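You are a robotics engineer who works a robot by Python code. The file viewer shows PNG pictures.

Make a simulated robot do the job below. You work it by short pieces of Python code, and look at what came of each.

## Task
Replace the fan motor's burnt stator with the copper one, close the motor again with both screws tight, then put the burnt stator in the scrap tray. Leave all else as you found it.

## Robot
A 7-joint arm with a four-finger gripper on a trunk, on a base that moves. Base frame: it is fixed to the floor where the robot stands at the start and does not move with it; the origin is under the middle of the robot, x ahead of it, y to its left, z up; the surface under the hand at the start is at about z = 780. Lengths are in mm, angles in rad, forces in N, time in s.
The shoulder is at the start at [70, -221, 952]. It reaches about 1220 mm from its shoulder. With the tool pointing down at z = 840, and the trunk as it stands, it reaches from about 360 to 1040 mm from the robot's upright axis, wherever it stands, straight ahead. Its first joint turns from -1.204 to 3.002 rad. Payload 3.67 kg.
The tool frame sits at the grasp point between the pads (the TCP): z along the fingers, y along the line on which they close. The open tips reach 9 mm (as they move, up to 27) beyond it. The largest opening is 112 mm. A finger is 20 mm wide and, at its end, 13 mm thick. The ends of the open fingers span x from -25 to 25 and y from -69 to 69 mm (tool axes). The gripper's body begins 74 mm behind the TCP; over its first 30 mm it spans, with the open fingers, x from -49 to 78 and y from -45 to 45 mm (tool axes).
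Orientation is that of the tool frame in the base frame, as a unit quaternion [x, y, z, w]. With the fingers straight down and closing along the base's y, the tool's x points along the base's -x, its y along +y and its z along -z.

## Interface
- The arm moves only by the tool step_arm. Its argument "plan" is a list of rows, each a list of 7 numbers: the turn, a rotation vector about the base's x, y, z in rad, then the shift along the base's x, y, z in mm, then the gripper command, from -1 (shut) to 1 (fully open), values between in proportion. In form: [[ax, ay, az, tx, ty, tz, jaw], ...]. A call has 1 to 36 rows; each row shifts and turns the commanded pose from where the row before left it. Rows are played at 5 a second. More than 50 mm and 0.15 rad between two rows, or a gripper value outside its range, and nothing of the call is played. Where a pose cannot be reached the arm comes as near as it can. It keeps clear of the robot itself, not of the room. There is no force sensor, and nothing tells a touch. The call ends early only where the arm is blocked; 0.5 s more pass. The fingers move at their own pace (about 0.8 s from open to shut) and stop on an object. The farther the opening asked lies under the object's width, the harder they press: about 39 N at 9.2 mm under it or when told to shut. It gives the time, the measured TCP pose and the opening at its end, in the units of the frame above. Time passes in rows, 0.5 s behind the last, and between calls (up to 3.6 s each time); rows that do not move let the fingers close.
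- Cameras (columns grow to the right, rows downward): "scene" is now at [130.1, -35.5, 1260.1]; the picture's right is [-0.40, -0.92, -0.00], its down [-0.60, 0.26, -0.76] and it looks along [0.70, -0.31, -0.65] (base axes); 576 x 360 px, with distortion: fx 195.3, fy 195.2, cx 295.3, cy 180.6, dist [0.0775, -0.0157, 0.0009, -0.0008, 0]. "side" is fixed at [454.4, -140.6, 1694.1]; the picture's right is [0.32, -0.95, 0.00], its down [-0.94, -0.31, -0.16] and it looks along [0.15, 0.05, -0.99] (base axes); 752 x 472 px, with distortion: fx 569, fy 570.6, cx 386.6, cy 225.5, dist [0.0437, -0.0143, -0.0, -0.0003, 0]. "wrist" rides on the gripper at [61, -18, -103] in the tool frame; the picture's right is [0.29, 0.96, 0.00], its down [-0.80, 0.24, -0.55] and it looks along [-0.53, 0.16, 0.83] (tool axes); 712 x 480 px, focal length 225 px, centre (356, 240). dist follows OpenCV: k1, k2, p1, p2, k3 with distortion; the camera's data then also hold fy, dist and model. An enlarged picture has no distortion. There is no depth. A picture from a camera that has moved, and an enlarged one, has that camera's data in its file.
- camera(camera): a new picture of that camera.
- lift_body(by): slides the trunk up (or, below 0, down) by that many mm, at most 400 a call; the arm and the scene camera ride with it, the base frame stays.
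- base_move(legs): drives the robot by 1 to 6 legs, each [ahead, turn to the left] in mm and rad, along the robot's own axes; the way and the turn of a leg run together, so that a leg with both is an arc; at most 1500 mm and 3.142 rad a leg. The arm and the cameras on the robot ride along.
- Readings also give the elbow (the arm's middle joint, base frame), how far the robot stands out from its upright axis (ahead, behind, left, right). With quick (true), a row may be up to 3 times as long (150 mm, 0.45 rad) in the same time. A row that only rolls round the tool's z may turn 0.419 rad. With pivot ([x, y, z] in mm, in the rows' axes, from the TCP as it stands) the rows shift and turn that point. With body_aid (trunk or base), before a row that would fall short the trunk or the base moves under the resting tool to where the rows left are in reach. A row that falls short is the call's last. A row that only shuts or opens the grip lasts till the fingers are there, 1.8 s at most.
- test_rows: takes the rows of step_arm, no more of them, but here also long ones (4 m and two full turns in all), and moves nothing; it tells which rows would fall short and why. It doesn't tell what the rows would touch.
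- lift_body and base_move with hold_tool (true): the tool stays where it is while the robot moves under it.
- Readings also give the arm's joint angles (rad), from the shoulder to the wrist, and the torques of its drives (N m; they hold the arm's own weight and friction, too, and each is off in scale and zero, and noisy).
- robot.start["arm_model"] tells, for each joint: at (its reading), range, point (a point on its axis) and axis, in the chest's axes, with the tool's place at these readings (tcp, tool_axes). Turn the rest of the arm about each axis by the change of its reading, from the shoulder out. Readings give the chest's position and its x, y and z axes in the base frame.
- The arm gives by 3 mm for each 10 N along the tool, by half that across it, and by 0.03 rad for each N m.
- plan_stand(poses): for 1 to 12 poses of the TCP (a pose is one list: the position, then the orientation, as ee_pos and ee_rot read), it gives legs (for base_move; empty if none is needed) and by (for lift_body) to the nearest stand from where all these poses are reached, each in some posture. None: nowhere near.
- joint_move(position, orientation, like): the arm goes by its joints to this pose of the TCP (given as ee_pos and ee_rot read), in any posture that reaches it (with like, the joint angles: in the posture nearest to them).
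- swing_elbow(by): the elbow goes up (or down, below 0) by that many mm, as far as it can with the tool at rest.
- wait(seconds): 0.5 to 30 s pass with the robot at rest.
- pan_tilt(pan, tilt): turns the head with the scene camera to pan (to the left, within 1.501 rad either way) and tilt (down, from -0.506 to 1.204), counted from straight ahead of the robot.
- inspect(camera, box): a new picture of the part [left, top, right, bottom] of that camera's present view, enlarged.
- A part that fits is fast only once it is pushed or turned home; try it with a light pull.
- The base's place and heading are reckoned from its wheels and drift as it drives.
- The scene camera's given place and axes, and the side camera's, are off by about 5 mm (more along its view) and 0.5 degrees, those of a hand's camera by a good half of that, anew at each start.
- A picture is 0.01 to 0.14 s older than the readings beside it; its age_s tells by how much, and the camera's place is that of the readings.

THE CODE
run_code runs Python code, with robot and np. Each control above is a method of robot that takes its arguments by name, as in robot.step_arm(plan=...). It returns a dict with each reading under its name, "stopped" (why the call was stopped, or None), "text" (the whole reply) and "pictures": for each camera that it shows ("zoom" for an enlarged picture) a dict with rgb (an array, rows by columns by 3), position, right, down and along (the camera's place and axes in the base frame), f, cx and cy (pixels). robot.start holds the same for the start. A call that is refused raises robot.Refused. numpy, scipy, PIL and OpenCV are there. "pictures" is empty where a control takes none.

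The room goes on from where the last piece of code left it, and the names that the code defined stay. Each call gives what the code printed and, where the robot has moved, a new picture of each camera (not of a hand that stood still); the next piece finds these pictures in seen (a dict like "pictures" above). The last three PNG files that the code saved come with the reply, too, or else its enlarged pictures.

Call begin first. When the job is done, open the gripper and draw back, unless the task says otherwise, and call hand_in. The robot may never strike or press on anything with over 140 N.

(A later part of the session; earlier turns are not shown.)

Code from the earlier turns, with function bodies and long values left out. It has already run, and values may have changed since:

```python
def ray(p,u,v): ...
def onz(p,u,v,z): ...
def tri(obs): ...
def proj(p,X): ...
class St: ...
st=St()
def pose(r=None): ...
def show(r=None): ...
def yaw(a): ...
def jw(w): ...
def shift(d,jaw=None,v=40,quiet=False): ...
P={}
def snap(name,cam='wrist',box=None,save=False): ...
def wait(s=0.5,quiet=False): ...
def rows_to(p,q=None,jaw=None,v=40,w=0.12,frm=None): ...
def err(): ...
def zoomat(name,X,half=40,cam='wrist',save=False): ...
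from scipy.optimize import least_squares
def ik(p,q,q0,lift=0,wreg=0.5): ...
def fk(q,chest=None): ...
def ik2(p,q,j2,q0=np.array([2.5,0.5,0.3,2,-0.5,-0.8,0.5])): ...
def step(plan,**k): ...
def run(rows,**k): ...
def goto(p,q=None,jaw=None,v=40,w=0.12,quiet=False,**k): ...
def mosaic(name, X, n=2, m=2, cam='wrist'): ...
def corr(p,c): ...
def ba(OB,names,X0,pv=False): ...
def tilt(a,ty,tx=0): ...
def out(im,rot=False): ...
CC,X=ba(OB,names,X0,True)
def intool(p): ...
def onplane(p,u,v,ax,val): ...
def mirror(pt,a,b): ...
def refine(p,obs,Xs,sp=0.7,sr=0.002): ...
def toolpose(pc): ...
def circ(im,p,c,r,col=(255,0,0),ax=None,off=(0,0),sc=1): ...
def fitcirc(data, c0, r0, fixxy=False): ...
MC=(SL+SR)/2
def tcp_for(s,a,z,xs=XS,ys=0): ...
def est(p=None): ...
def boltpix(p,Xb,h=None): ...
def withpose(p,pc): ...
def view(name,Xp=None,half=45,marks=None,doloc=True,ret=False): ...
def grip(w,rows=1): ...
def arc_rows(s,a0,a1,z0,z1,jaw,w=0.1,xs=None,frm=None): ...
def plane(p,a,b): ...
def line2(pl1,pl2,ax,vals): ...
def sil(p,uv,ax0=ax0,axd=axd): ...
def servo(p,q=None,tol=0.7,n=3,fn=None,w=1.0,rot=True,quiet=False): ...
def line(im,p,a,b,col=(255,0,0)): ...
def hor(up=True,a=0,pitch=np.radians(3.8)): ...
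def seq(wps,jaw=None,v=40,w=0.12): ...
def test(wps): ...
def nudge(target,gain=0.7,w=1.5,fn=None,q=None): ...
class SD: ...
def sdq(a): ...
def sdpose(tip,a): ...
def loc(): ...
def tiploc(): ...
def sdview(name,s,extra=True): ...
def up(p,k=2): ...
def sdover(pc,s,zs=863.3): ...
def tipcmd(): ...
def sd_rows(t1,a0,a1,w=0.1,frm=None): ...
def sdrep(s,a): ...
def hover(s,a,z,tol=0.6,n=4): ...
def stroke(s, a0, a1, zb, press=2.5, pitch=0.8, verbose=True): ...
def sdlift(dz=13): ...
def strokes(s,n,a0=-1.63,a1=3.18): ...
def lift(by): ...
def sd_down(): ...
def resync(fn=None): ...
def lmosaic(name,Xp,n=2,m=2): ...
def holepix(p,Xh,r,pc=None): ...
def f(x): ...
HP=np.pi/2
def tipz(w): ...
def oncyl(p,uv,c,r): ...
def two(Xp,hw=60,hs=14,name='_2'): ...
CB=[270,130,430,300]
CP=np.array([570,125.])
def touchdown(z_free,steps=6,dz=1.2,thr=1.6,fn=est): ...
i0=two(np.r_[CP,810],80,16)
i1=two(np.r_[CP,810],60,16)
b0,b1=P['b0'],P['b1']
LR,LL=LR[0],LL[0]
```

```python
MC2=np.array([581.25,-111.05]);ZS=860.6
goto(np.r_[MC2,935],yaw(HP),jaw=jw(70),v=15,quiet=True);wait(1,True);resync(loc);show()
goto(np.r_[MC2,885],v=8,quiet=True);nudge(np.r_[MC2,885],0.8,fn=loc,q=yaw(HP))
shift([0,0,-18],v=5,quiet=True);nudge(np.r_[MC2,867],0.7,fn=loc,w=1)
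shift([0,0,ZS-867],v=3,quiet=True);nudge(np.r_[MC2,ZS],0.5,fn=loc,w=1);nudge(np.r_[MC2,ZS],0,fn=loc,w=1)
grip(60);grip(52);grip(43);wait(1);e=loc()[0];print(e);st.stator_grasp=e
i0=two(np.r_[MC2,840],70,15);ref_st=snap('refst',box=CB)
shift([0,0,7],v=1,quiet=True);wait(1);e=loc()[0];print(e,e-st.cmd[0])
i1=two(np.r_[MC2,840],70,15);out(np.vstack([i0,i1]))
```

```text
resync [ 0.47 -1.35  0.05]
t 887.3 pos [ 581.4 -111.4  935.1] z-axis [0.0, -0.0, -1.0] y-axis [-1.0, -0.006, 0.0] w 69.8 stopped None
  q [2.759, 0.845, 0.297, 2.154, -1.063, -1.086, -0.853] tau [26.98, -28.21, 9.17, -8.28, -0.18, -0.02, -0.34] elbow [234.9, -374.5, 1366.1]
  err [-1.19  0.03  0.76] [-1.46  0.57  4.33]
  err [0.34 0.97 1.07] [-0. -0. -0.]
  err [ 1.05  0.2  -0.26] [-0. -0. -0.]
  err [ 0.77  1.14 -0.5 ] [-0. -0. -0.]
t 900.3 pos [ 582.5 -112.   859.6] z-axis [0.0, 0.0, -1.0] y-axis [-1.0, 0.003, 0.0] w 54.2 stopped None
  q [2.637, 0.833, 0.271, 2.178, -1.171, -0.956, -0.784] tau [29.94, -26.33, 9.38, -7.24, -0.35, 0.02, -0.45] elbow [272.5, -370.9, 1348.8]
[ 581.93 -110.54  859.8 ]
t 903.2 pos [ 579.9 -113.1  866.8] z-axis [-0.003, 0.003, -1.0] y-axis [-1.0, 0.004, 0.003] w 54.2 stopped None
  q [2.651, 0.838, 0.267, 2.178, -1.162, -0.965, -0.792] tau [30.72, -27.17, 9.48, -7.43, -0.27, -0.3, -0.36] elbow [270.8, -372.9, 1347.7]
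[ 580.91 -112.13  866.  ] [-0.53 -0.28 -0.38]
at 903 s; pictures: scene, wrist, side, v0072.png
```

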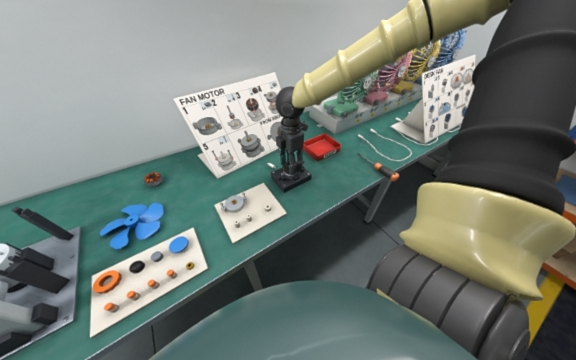

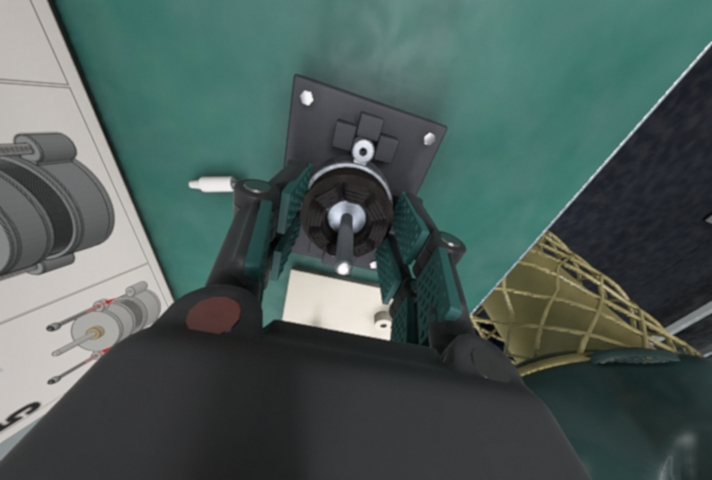

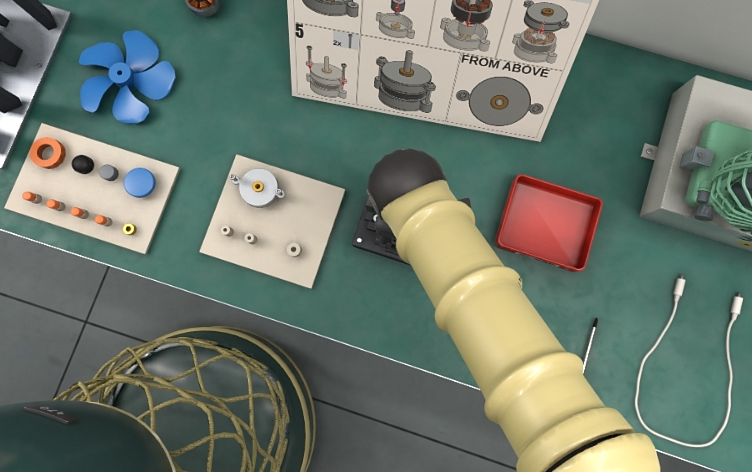

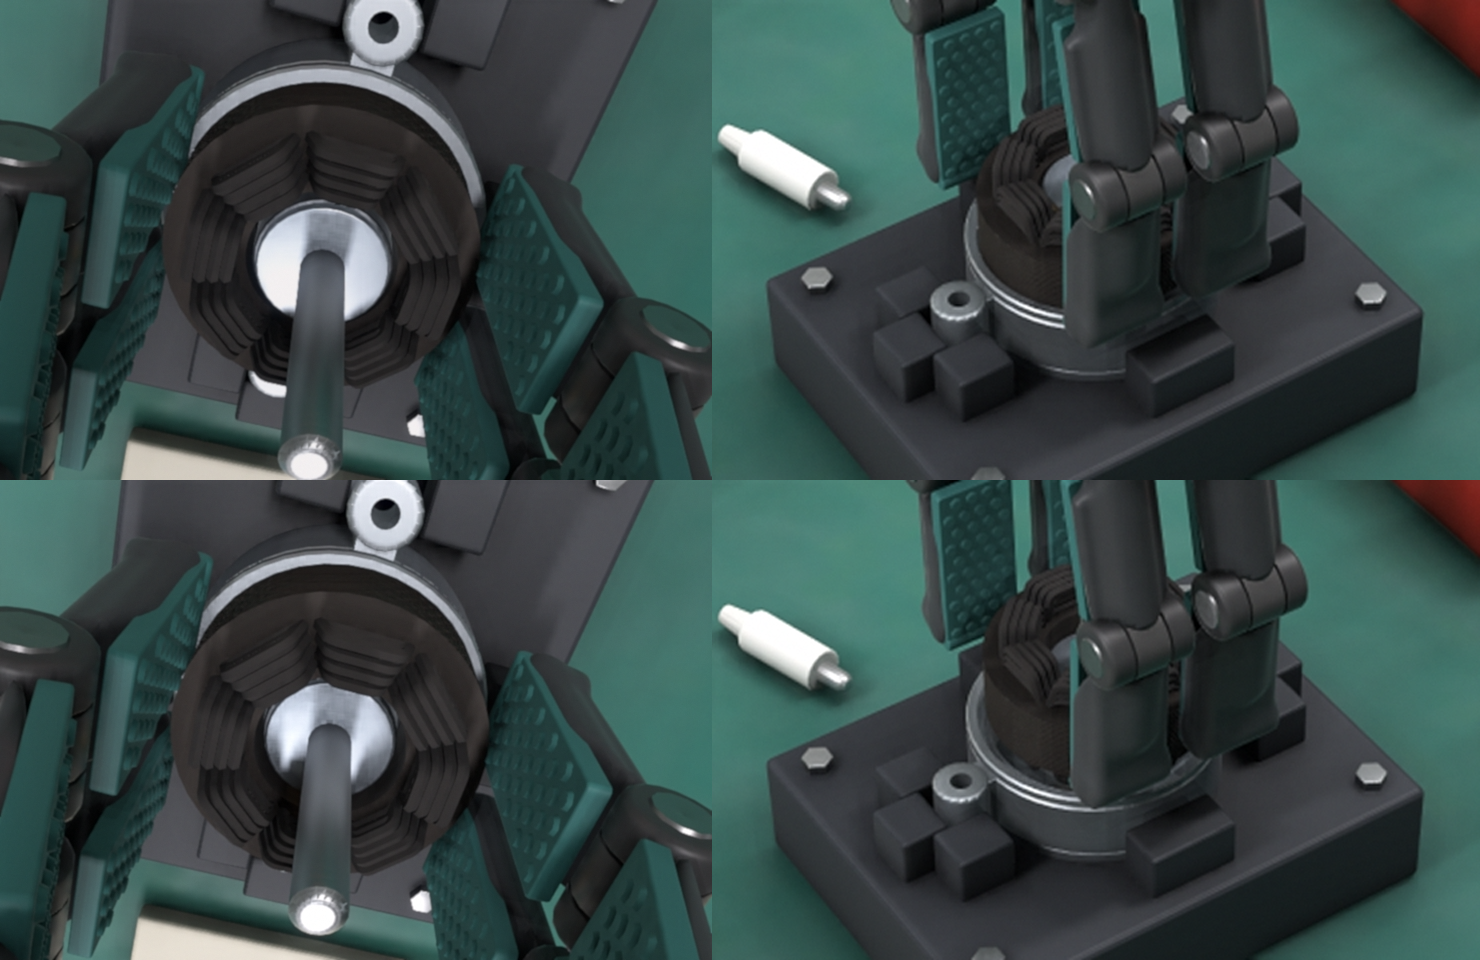

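```python
ims=[];tgt=st.stator_grasp[:2]+[-0.3,-0.2]
for z in (875,890,915,945):
    e=loc()[0];d=np.r_[tgt,z]-e;d[:2]*=0.7
    shift(d,v=2 if z<900 else 4,quiet=True);wait(1,True);e=loc()[0];print(e-np.r_[tgt,0],st.last['joint torques'])
    if z in (875,890,945): ims.append(two(np.r_[MC,(z-20+835)/2],70,20))
out(np.vstack(ims))
```

```text
[ -0.24  -0.58 875.18] [30.0, -26.85, 10.14, -6.91, -0.21, 0.06, -0.34]
[ -0.62   1.25 892.12] [29.69, -27.69, 10.18, -8.8, -0.16, -0.03, -0.38]
[  0.13   0.63 914.42] [29.24, -28.51, 9.64, -7.99, -0.22, -0.01, -0.42]
[  1.23  -0.93 943.79] [28.74, -28.06, 10.01, -9.27, -0.25, 0.0, -0.33]
at 914 s; pictures: scene, wrist, side, v0073.png
```

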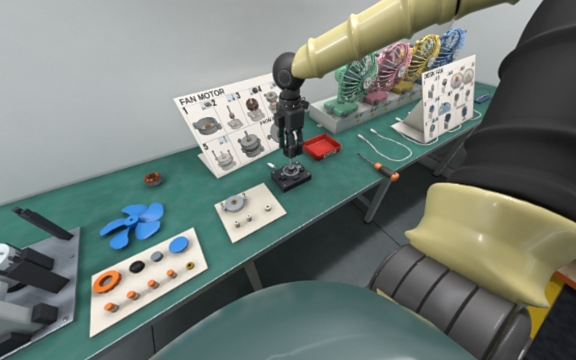

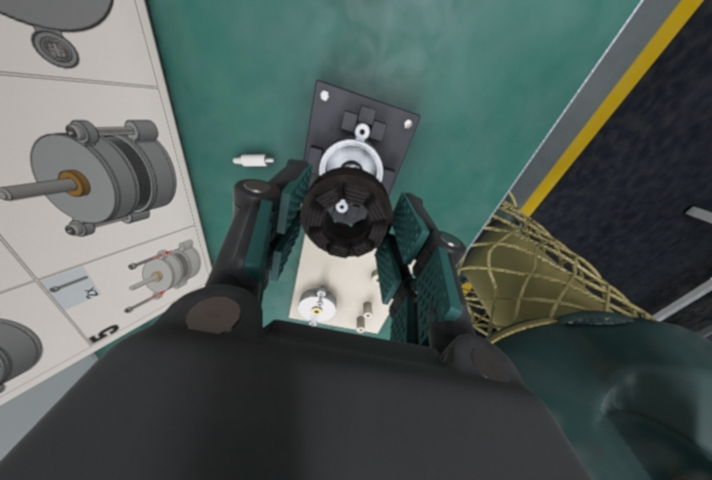

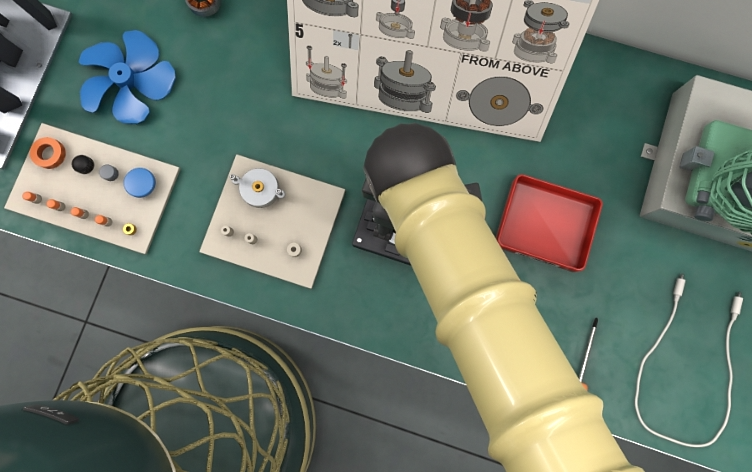

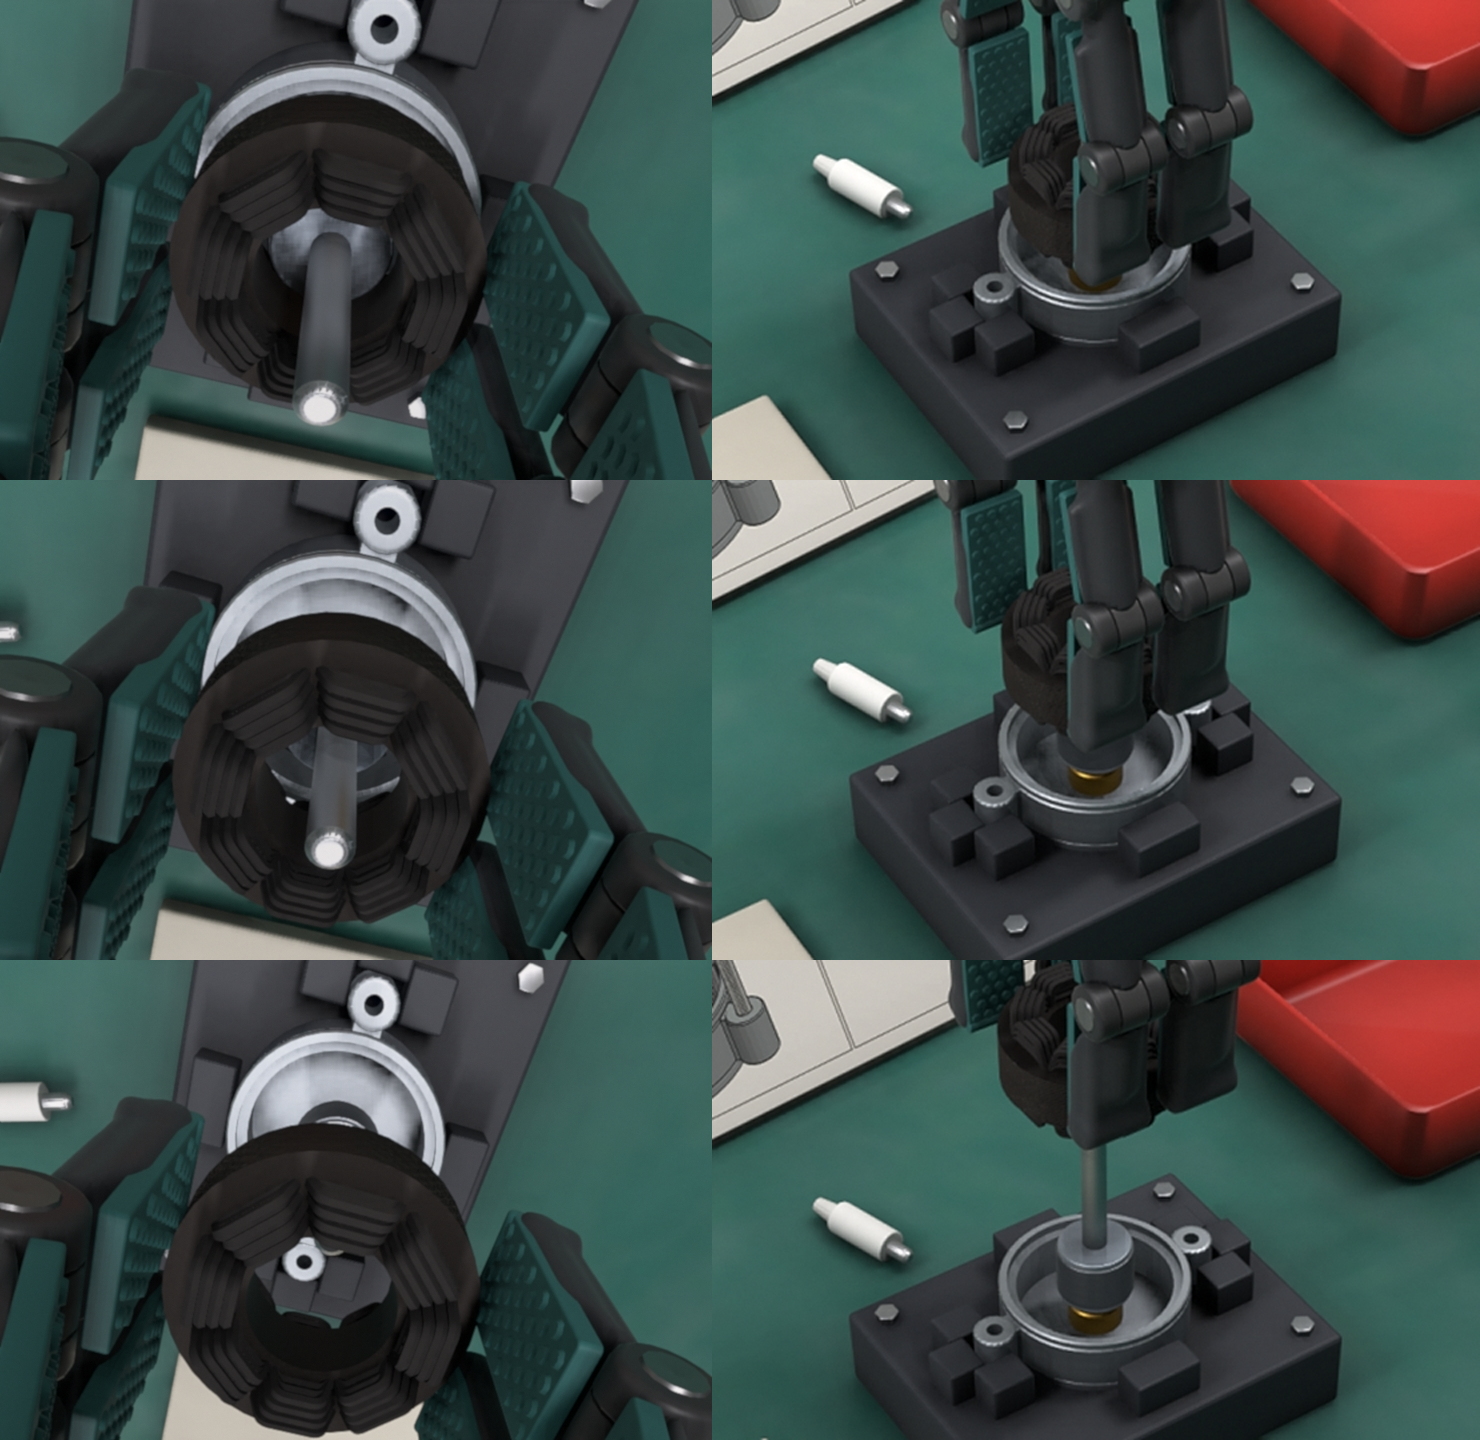

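```python
shift([0,0,15],v=8,quiet=True);BP=np.array([575,28.])
goto(np.r_[BP,958],v=15,quiet=True);goto(np.r_[BP,845],v=12);nudge(np.r_[BP,845],0.8)
e=touchdown(830,steps=9,dz=1.3)
st.burntpose=e
shift([0,0,1.0],quiet=True)
grip(52);grip(58);grip(70);wait(1,True);st.pc=corr(snap('_f'),CC)
i0=two(np.r_[BP,810],80,16)
shift([0,0,25],v=5,quiet=True);shift([0,0,45],v=15,quiet=True);wait(1,True);st.pc=corr(snap('_f'),CC)
i1=two(np.r_[BP,810],60,16);out(np.vstack([i0,i1]))
```

```text
t 919.7 pos [574.8  29.9 846.4] z-axis [-0.004, 0.001, -1.0] y-axis [-1.0, 0.004, 0.004] w 54.2 stopped None
  q [2.503, 0.562, 0.429, 2.222, -1.101, -0.794, -0.548] tau [34.79, -13.56, 7.96, -7.2, -0.42, 0.09, -0.36] elbow [364.2, -254.8, 1392.8]
  err [-0.1   2.07  0.78] [-0. -0. -0.]
free [576.34  27.8  829.11] 0.9766058126050439 [ 35.99 -13.93   8.13  -7.33  -0.12  -0.04  -0.4 ]
[575.44  28.23 828.75] lag 0.9 [ 0.11  1.52 -0.17  0.15 -0.09 -0.06  0.08]
[575.72  28.27 828.66] lag 2.1 [-1.85 -0.51 -0.16 -0.01 -0.14  0.52  0.08]
at 934 s; pictures: scene, wrist, side, v0074.png
```

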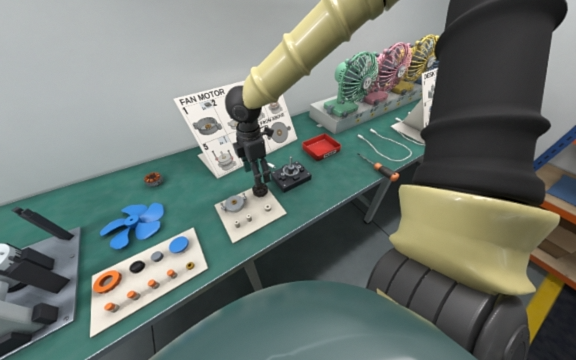

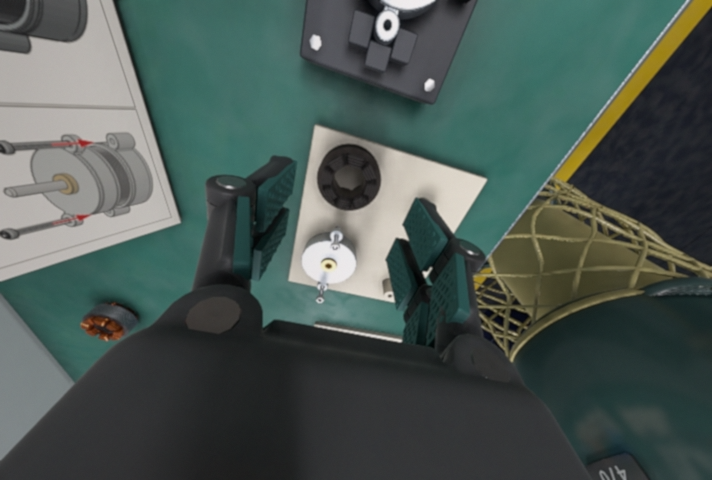

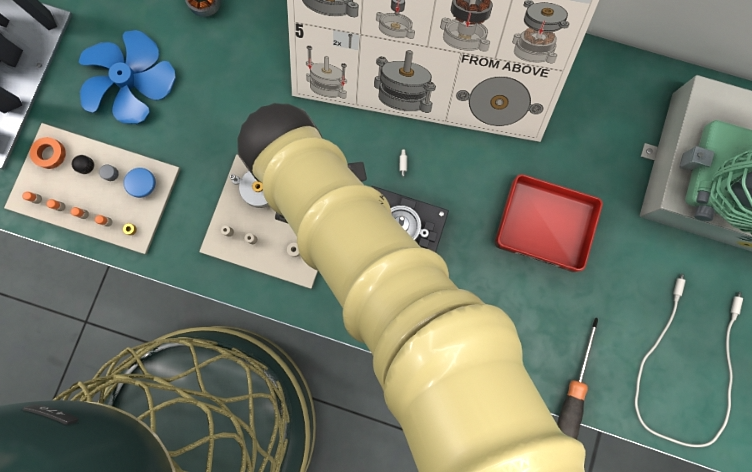

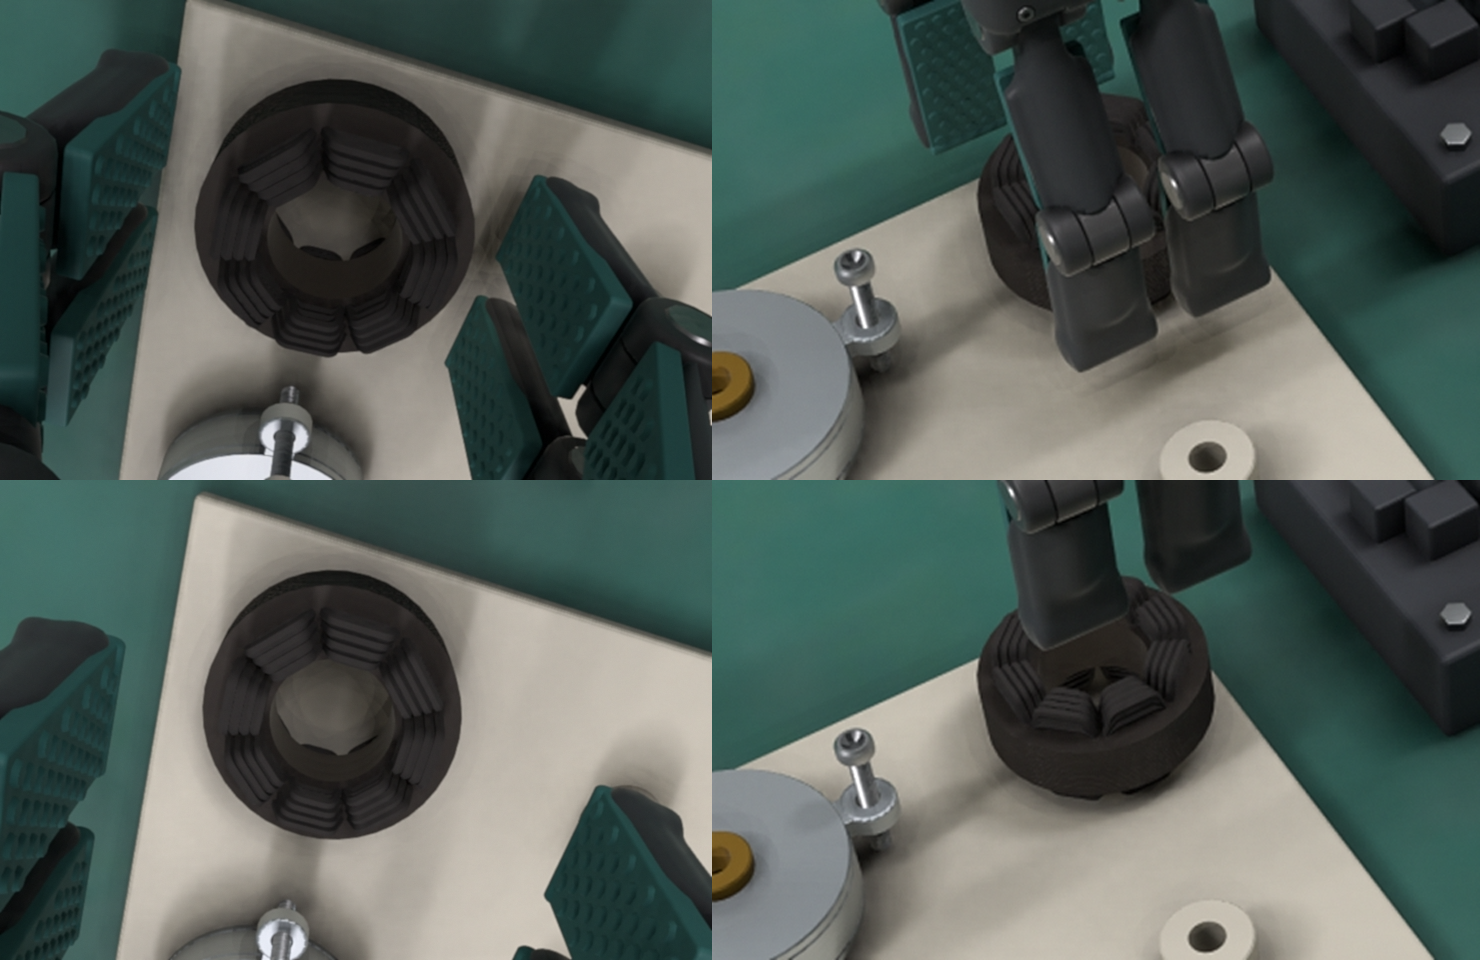

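```python
pc=corr(snap('_f'),CC)
print('wall',onz(pc,75,378,782),onz(pc,5,300,782),'stator',onz(pc,106,322,805),'sheet corner',onz(pc,180,224,785))
W=[([640,200,950],yaw(1.0)),([790,320,930],yaw(0.6)),([840,325,822],yaw(0.6))]
test(W)
for p,q in W[:2]: goto(p,q,jaw=jw(90),v=20)
wait(2,True);err()
mosaic('n0',[840,325,805],2,2);out(P['n0']['rgb'])
```

```text
wall [981.57 572.18 782.  ] [993.41 341.76 782.  ] stator [842.23 315.88 805.  ] sheet corner [739.16 134.56 785.  ]
4 every row is in reach
t 936.5 pos [641.8 200.7 952. ] z-axis [-0.005, 0.004, -1.0] y-axis [-0.842, 0.539, 0.006] w 90.1 stopped None
  q [2.524, 0.253, 0.627, 1.955, -0.693, -0.901, -0.079] tau [37.24, -0.72, 6.89, -11.36, -0.26, 0.01, -0.38] elbow [385.2, -100.8, 1452.7]
t 939.7 pos [791.3 319.9 927.9] z-axis [-0.001, 0.004, -1.0] y-axis [-0.569, 0.822, 0.004] w 90.1 stopped None
  q [2.3, -0.014, 0.621, 1.452, -0.524, -1.016, 0.159] tau [46.66, 9.21, 5.47, -13.8, -0.25, 0.07, -0.35] elbow [475.2, 39.5, 1377.4]
  err pos [ 0.8  1.5 -2.4] rot(mrad) [3.82 1.18 5.53]
at 942 s; pictures: scene, wrist, side, v0075.png
```

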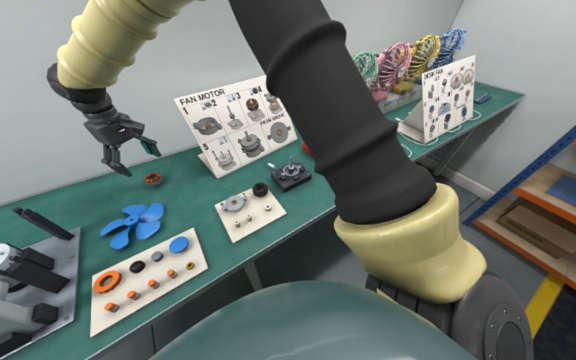

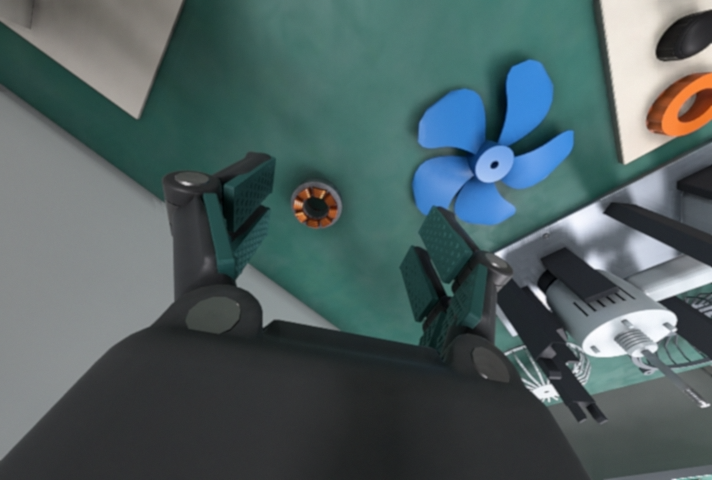

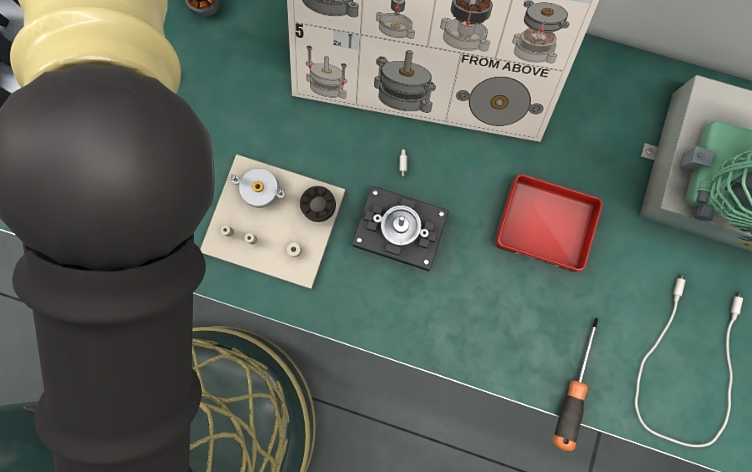

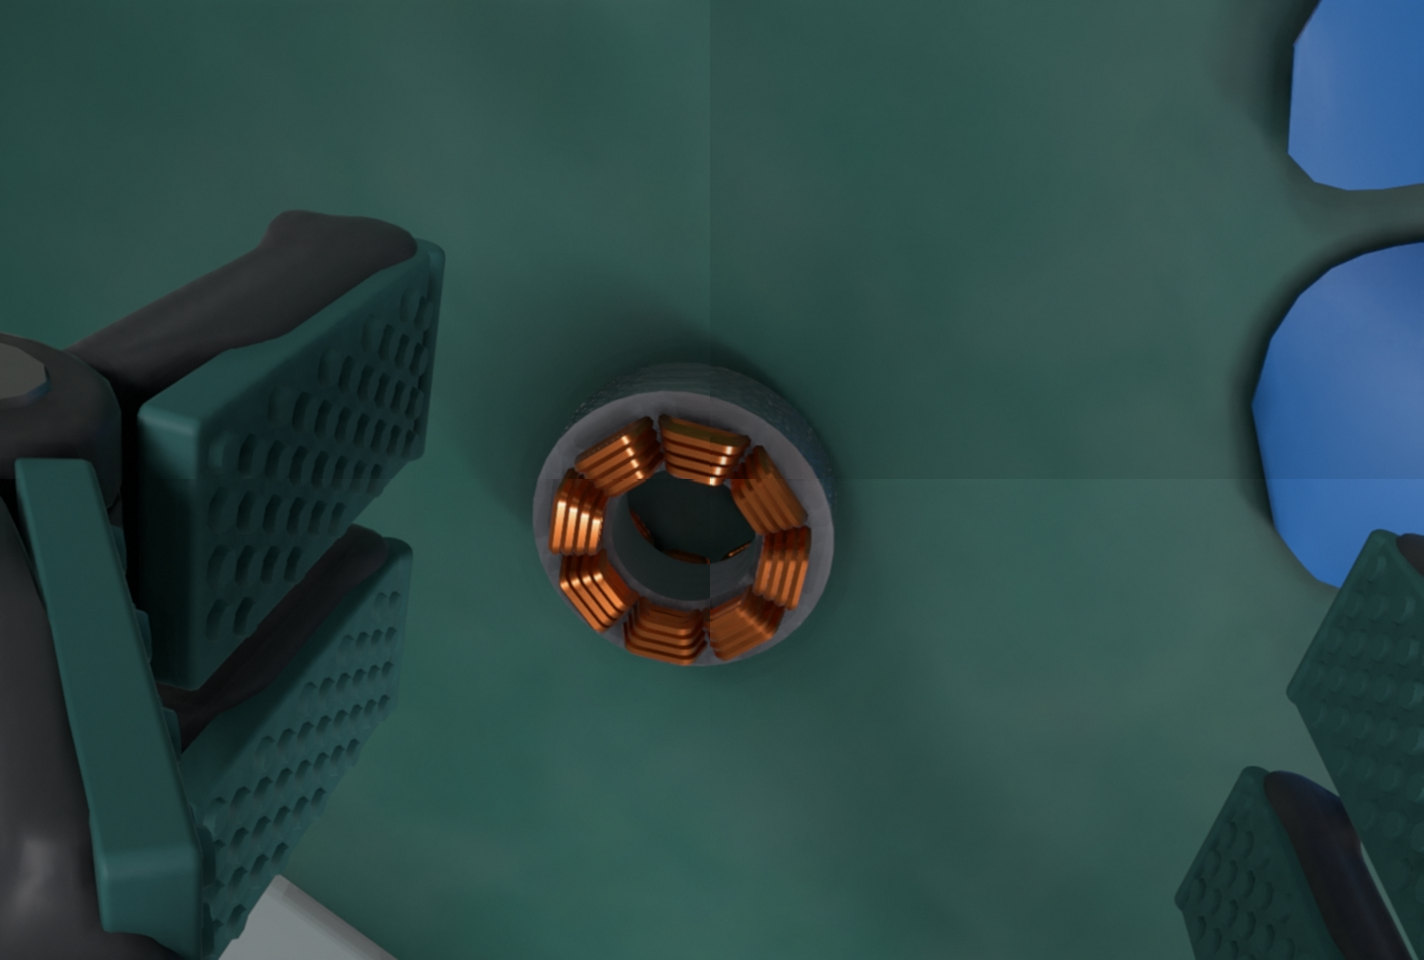

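```python
def fitcircR(p,uvs,c0,r):
    def f(x): return [np.linalg.norm(onz(p,*uv,x[2])[:2]-x[:2])-r for uv in uvs]
    s=least_squares(f,c0);return s.x,np.abs(s.fun).max()
n0=corr(P['n0'],CC)
c,e=fitcircR(n0,[(533,515),(570,428),(670,392),(770,420),(833,530),(800,622),(735,660),(560,595)],[842,316,808],27.95);print(c,e)
angs=[]
for uv in [(657,418),(753,443),(810,526),(574,468),(556,553),(618,625)]:
    d=onz(n0,*uv,c[2]+1)-c;angs.append(np.degrees(np.arctan2(d[1],d[0])))
print(angs,[(a-22.5)%45 for a in angs])
AY=np.radians(np.mean([(a-22.5)%45 for a in angs]));print(AY)
```

```text
[845.85 331.29 803.95] 0.4481657929756402
[np.float64(-122.23210548638167), np.float64(-165.76236421967016), np.float64(147.38682017990726), np.float64(-75.16259681555692), np.float64(-31.130738758880195), np.float64(13.480416748638937)] [np.float64(35.26789451361833), np.float64(36.73763578032984), np.float64(34.88682017990726), np.float64(37.337403184443076), np.float64(36.3692612411198), np.float64(35.98041674863894)]
0.6300040290594346
at 942 s; pictures: none, as the robot has not moved
```

```python
goto([843,328,862],yaw(AY),jaw=jw(76),v=12);nudge([843,328,862],0.8,q=yaw(AY),w=2);wait(1.5,True)
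e,q=est();print(e)
mosaic('n1',[843,328,806],1,2);p=mosaic('n1',[843,328,806],2,2);out(p['rgb'])
```

```text
t 943.8 pos [843.7 328.8 862.2] z-axis [0.001, 0.003, -1.0] y-axis [-0.593, 0.805, 0.001] w 76.1 stopped None
  q [2.154, -0.052, 0.599, 1.297, -0.553, -1.011, 0.096] tau [50.91, 9.18, 5.94, -13.82, -0.31, 0.0, -0.32] elbow [511.4, 55.4, 1310.2]
  err [0.2  0.29 0.4 ] [ 3.13 -1.09  2.74]
[843.29 328.4  861.81]
at 948 s; pictures: scene, wrist, side, v0076.png
```

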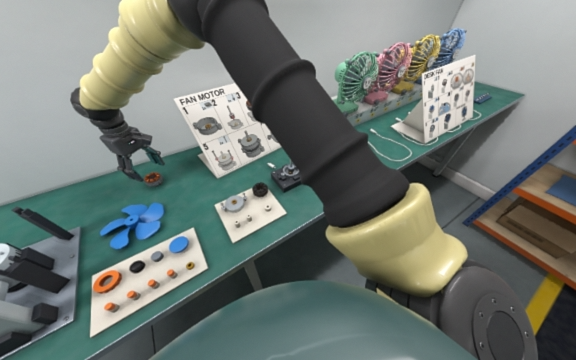

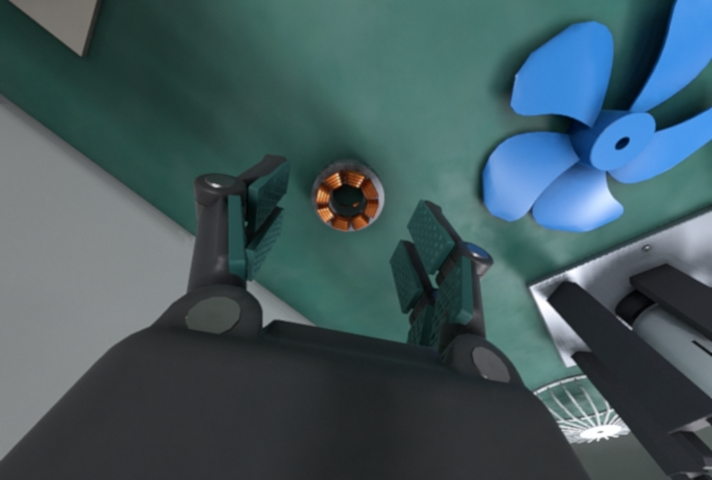

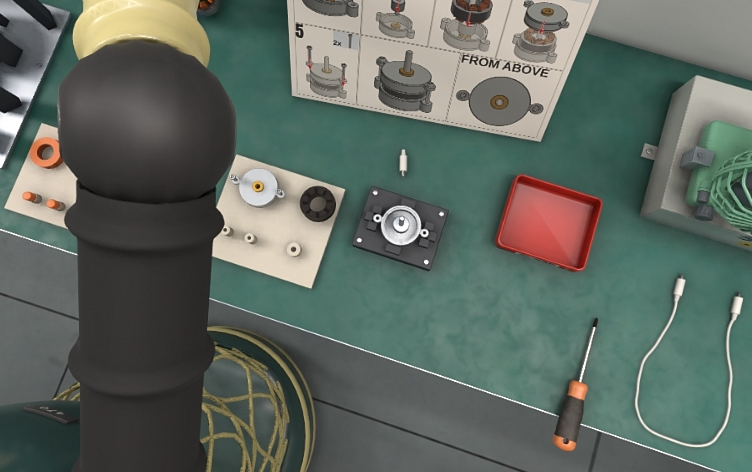

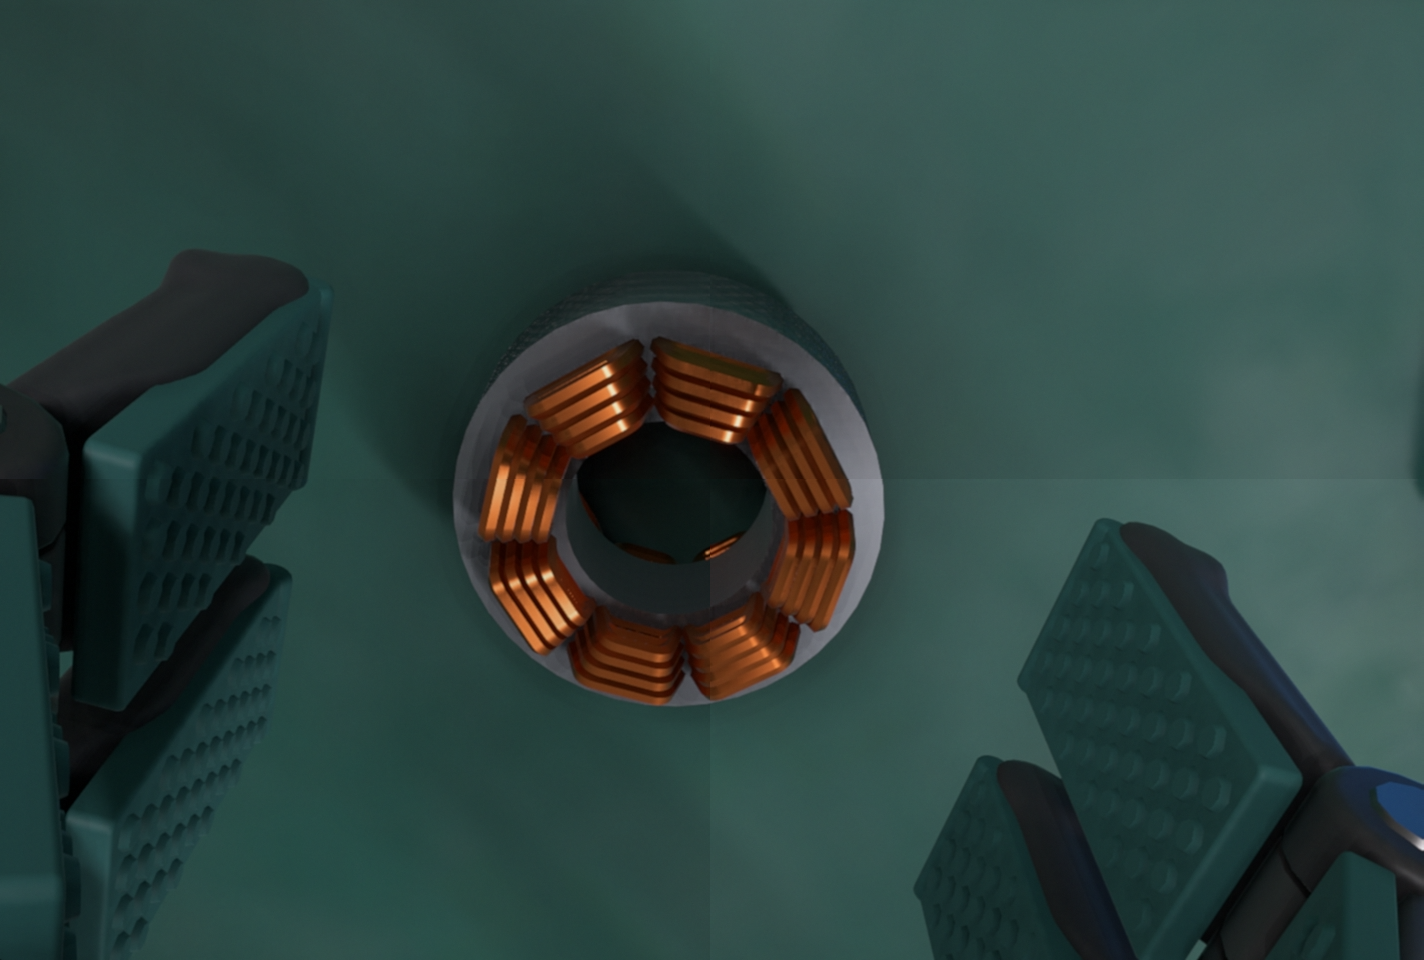

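```python
pts=[(453,500),(490,385),(570,322),(665,302),(770,327),(850,400),(884,505),(858,610),(800,670),(680,706),(560,676),(480,590)]
ct,e_=fitcircR(intool(P['n1']),pts,[0,0,55],27.95);print('tool',ct,e_)
e,q=est();cw=e+q.apply(ct);print(cw)
GZ=15.5
tg=cw+[0,0,GZ]
shift((tg-e)+[0,0,12],v=6,quiet=True);nudge(tg+[0,0,12],0.6,w=1.5)
shift([0,0,-12],v=4,quiet=True);nudge(tg,0,w=1.5)
i0=snap('n2',box=CB)['rgb'];im=i0.copy();circ(im,intool(P['n2']),[0,0,GZ],27.95);out(im)
```

```text
tool [-4.37  0.9  56.58] 0.48852980802482193
[845.99 331.37 805.2 ]
  err [ 1.34 -0.14  0.13] [-0. -0. -0.]
  err [-1.16  1.04  0.17] [-0. -0. -0.]
at 954 s; pictures: scene, wrist, side, v0077.png
```

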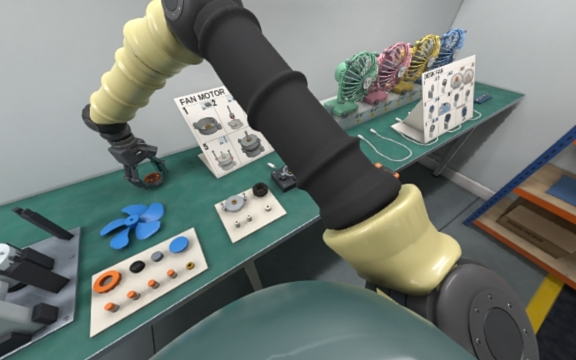

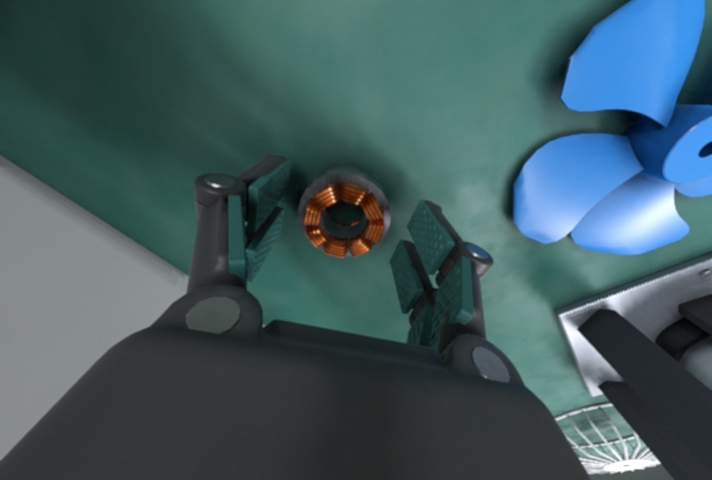

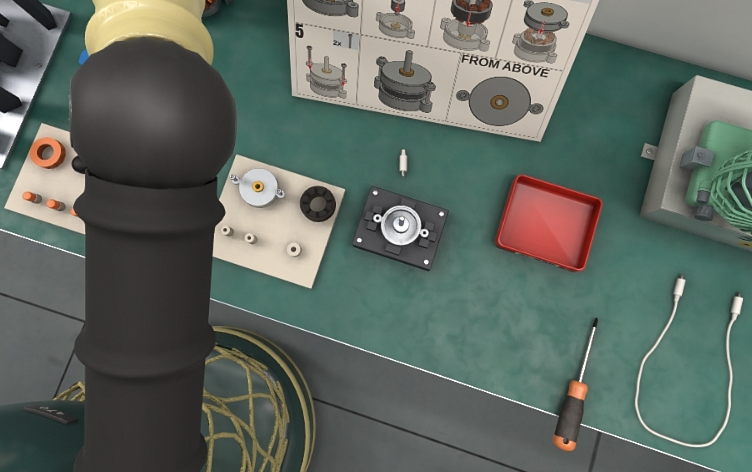

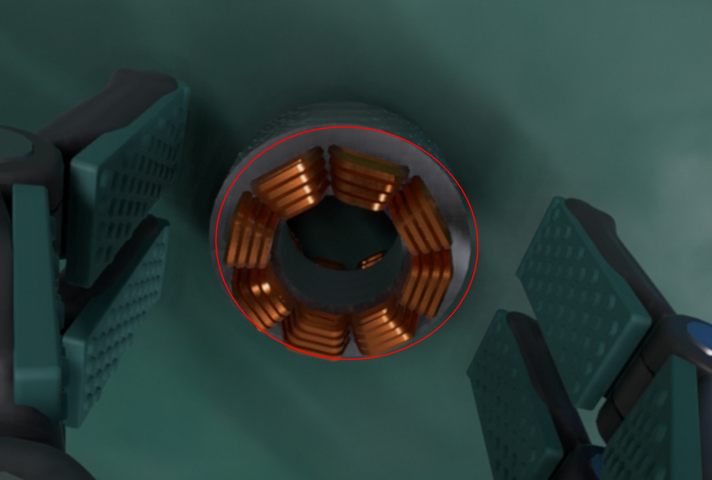

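```python
shift([0.6,-0.7,0],quiet=True)
grip(62);grip(57);grip(52);grip(43);wait(1)
i0=snap('n3',box=CB)['rgb']
shift([0,0,6],v=1.5,quiet=True);i1=snap('_',box=CB)['rgb'];shift([0,0,40],v=6,quiet=True);wait(1)
p=mosaic('n4',st.cmd[0]+[0,0,-16],2,2);im=p['rgb'].copy();circ(im,intool(p),[0,0,GZ],27.95);out(np.hstack([i0,i1]));out(im)
```

```text
t 957.8 pos [845.  329.9 821.6] z-axis [-0.004, -0.006, -1.0] y-axis [-0.591, 0.806, -0.002] w 54.1 stopped None
  q [2.107, -0.075, 0.572, 1.281, -0.559, -0.974, 0.098] tau [49.75, 5.97, 6.32, -12.38, 0.28, -0.12, -0.34] elbow [522.8, 72.4, 1288.4]
t 961.9 pos [846.5 332.1 866.8] z-axis [-0.004, -0.006, -1.0] y-axis [-0.589, 0.808, -0.002] w 54.1 stopped None
  q [2.152, -0.061, 0.602, 1.276, -0.55, -1.033, 0.094] tau [52.9, 9.67, 5.83, -14.97, -0.3, -0.1, -0.39] elbow [516.9, 64.5, 1308.9]
at 962 s; pictures: scene, wrist, side, v0078.png, v0079.png
```

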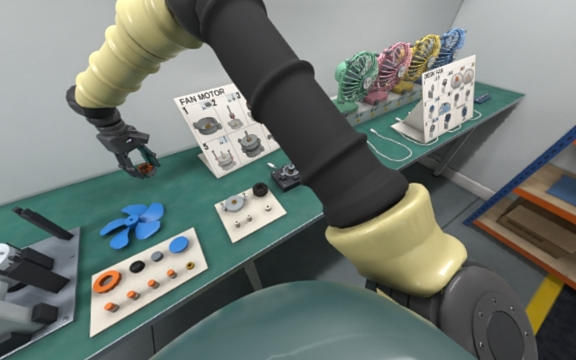

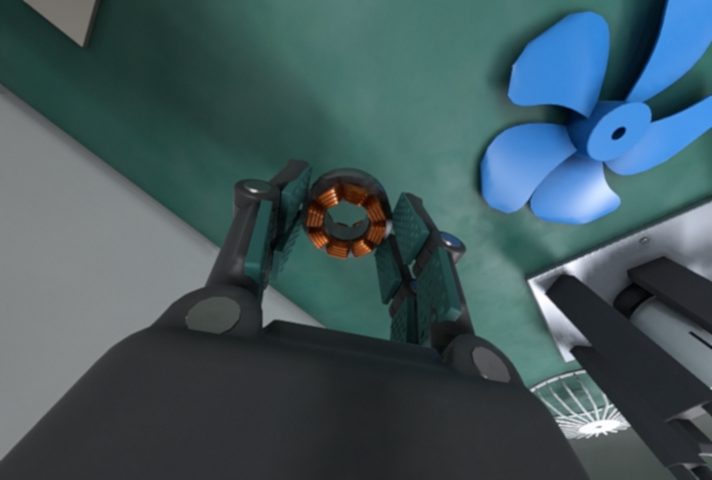

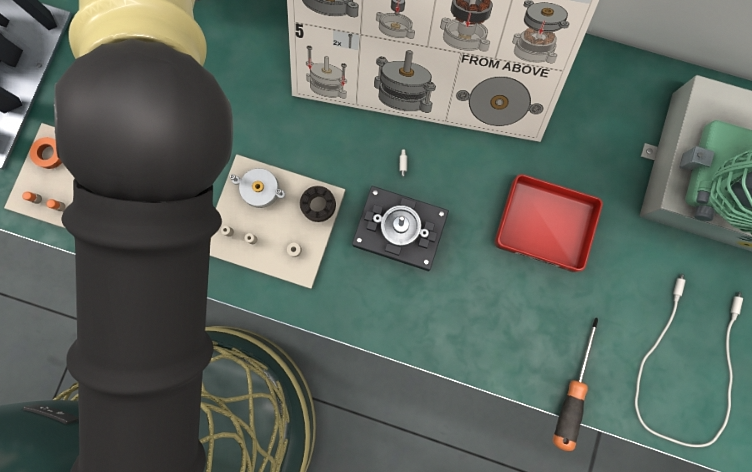

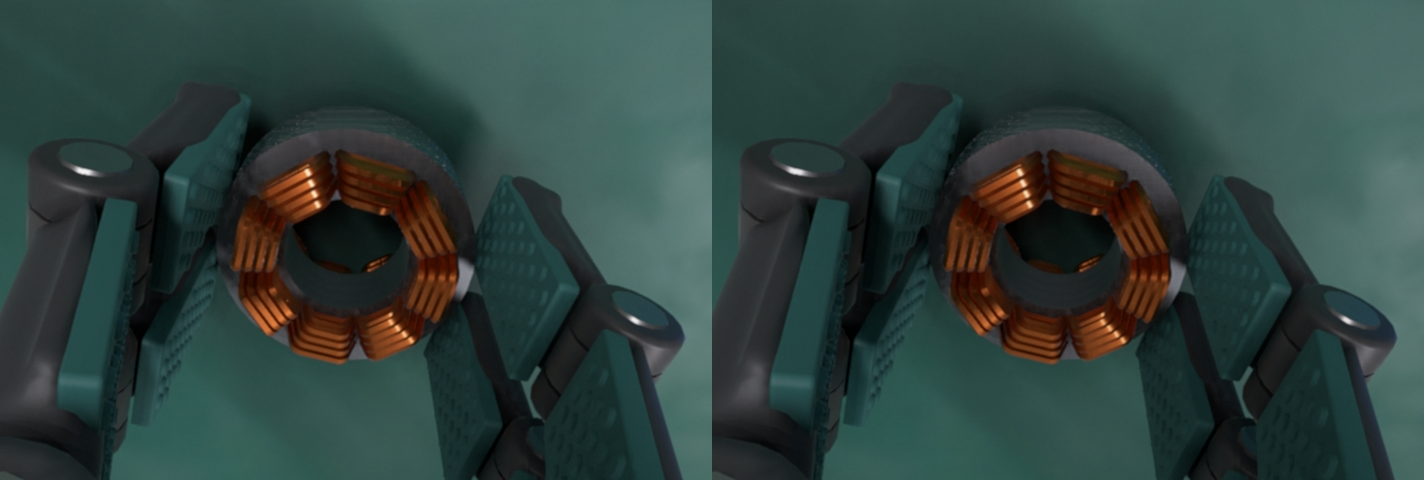

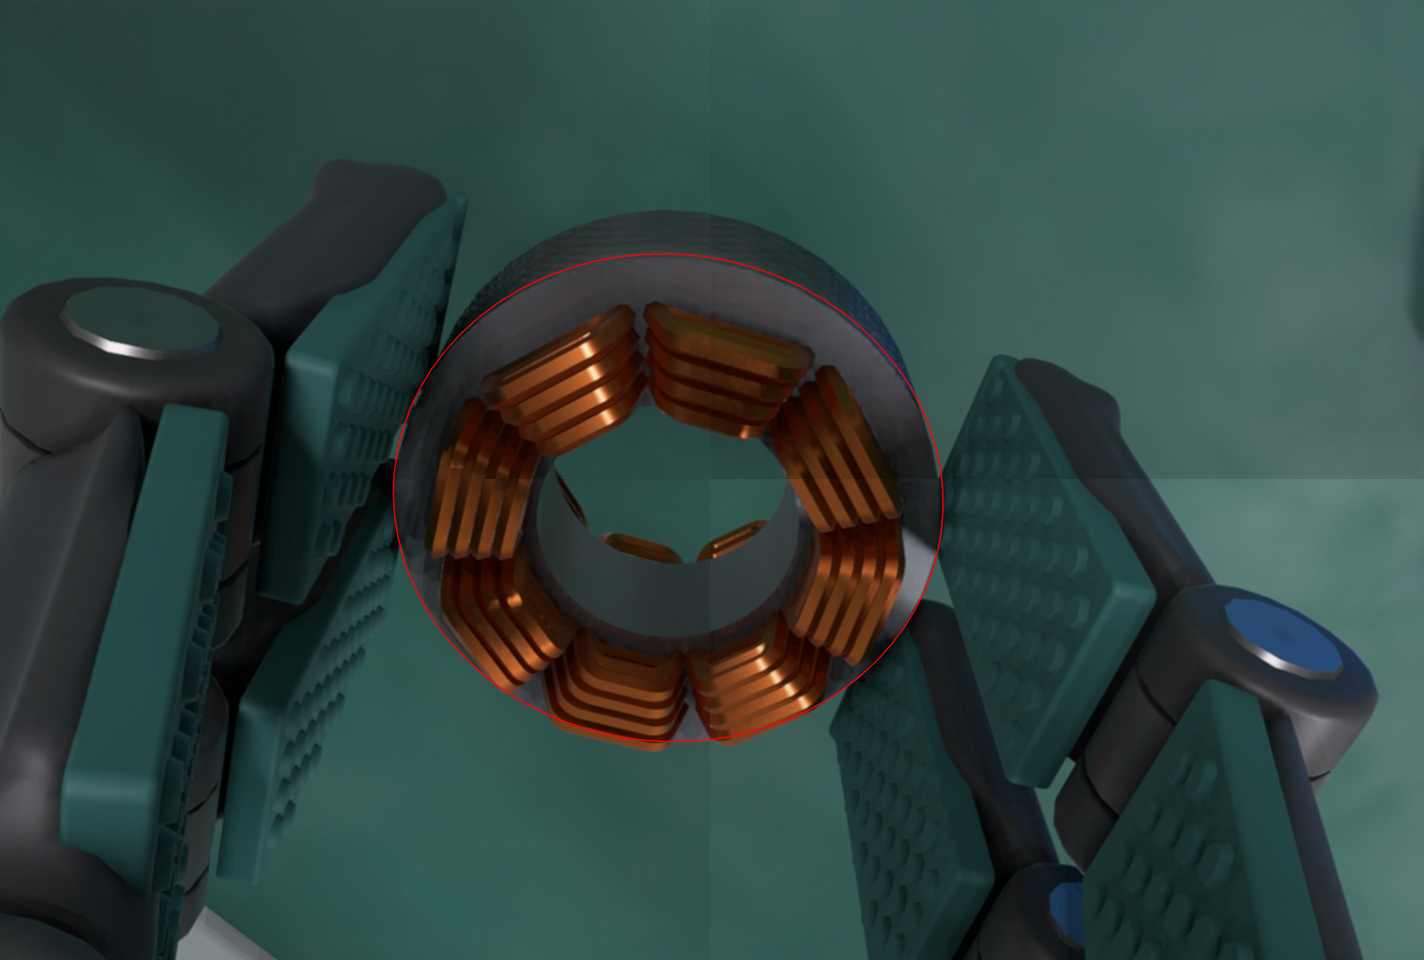

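```python
goto([790,320,960],yaw(0.7),v=12,quiet=True);goto([640,200,968],yaw(1.1),v=18,quiet=True);goto([590,0,968],yaw(HP),v=18,quiet=True)
goto([581.25,-80,962],yaw(HP),v=12);wait(1.5,True)
if st.last['joint angles'][1]<0.55:
    r=robot.swing_elbow(by=-60);st.last=r;wait(1.5)
resync(loc)
p=lmosaic('n5',np.r_[MC2,850],2,2);im=p['rgb'].copy()
for c,r in [(np.r_[MC2,832.2],30.4),(np.r_[MC2,832.2],28.2),(np.r_[MC2,896],4),(np.r_[MC2,848],11.7),(LR,2.6),(LL,2.6)]: circ(im,p,c,r)
circ(im,intool(p),[-0.2,-0.1,16],27.95,(255,255,0));out(im)
```

```text
t 972.7 pos [581.8 -78.8 962.6] z-axis [-0.003, -0.003, -1.0] y-axis [-1.0, -0.003, 0.003] w 54.1 stopped None
  q [2.742, 0.822, 0.391, 2.155, -1.026, -1.131, -0.798] tau [29.07, -26.06, 10.27, -10.2, -0.13, -0.08, -0.45] elbow [245.7, -362.8, 1372.6]
resync [0.31 1.8  0.83]
n5 [-0. -0.  0.] A 0.03
at 974 s; pictures: scene, wrist, side, v0080.png
```

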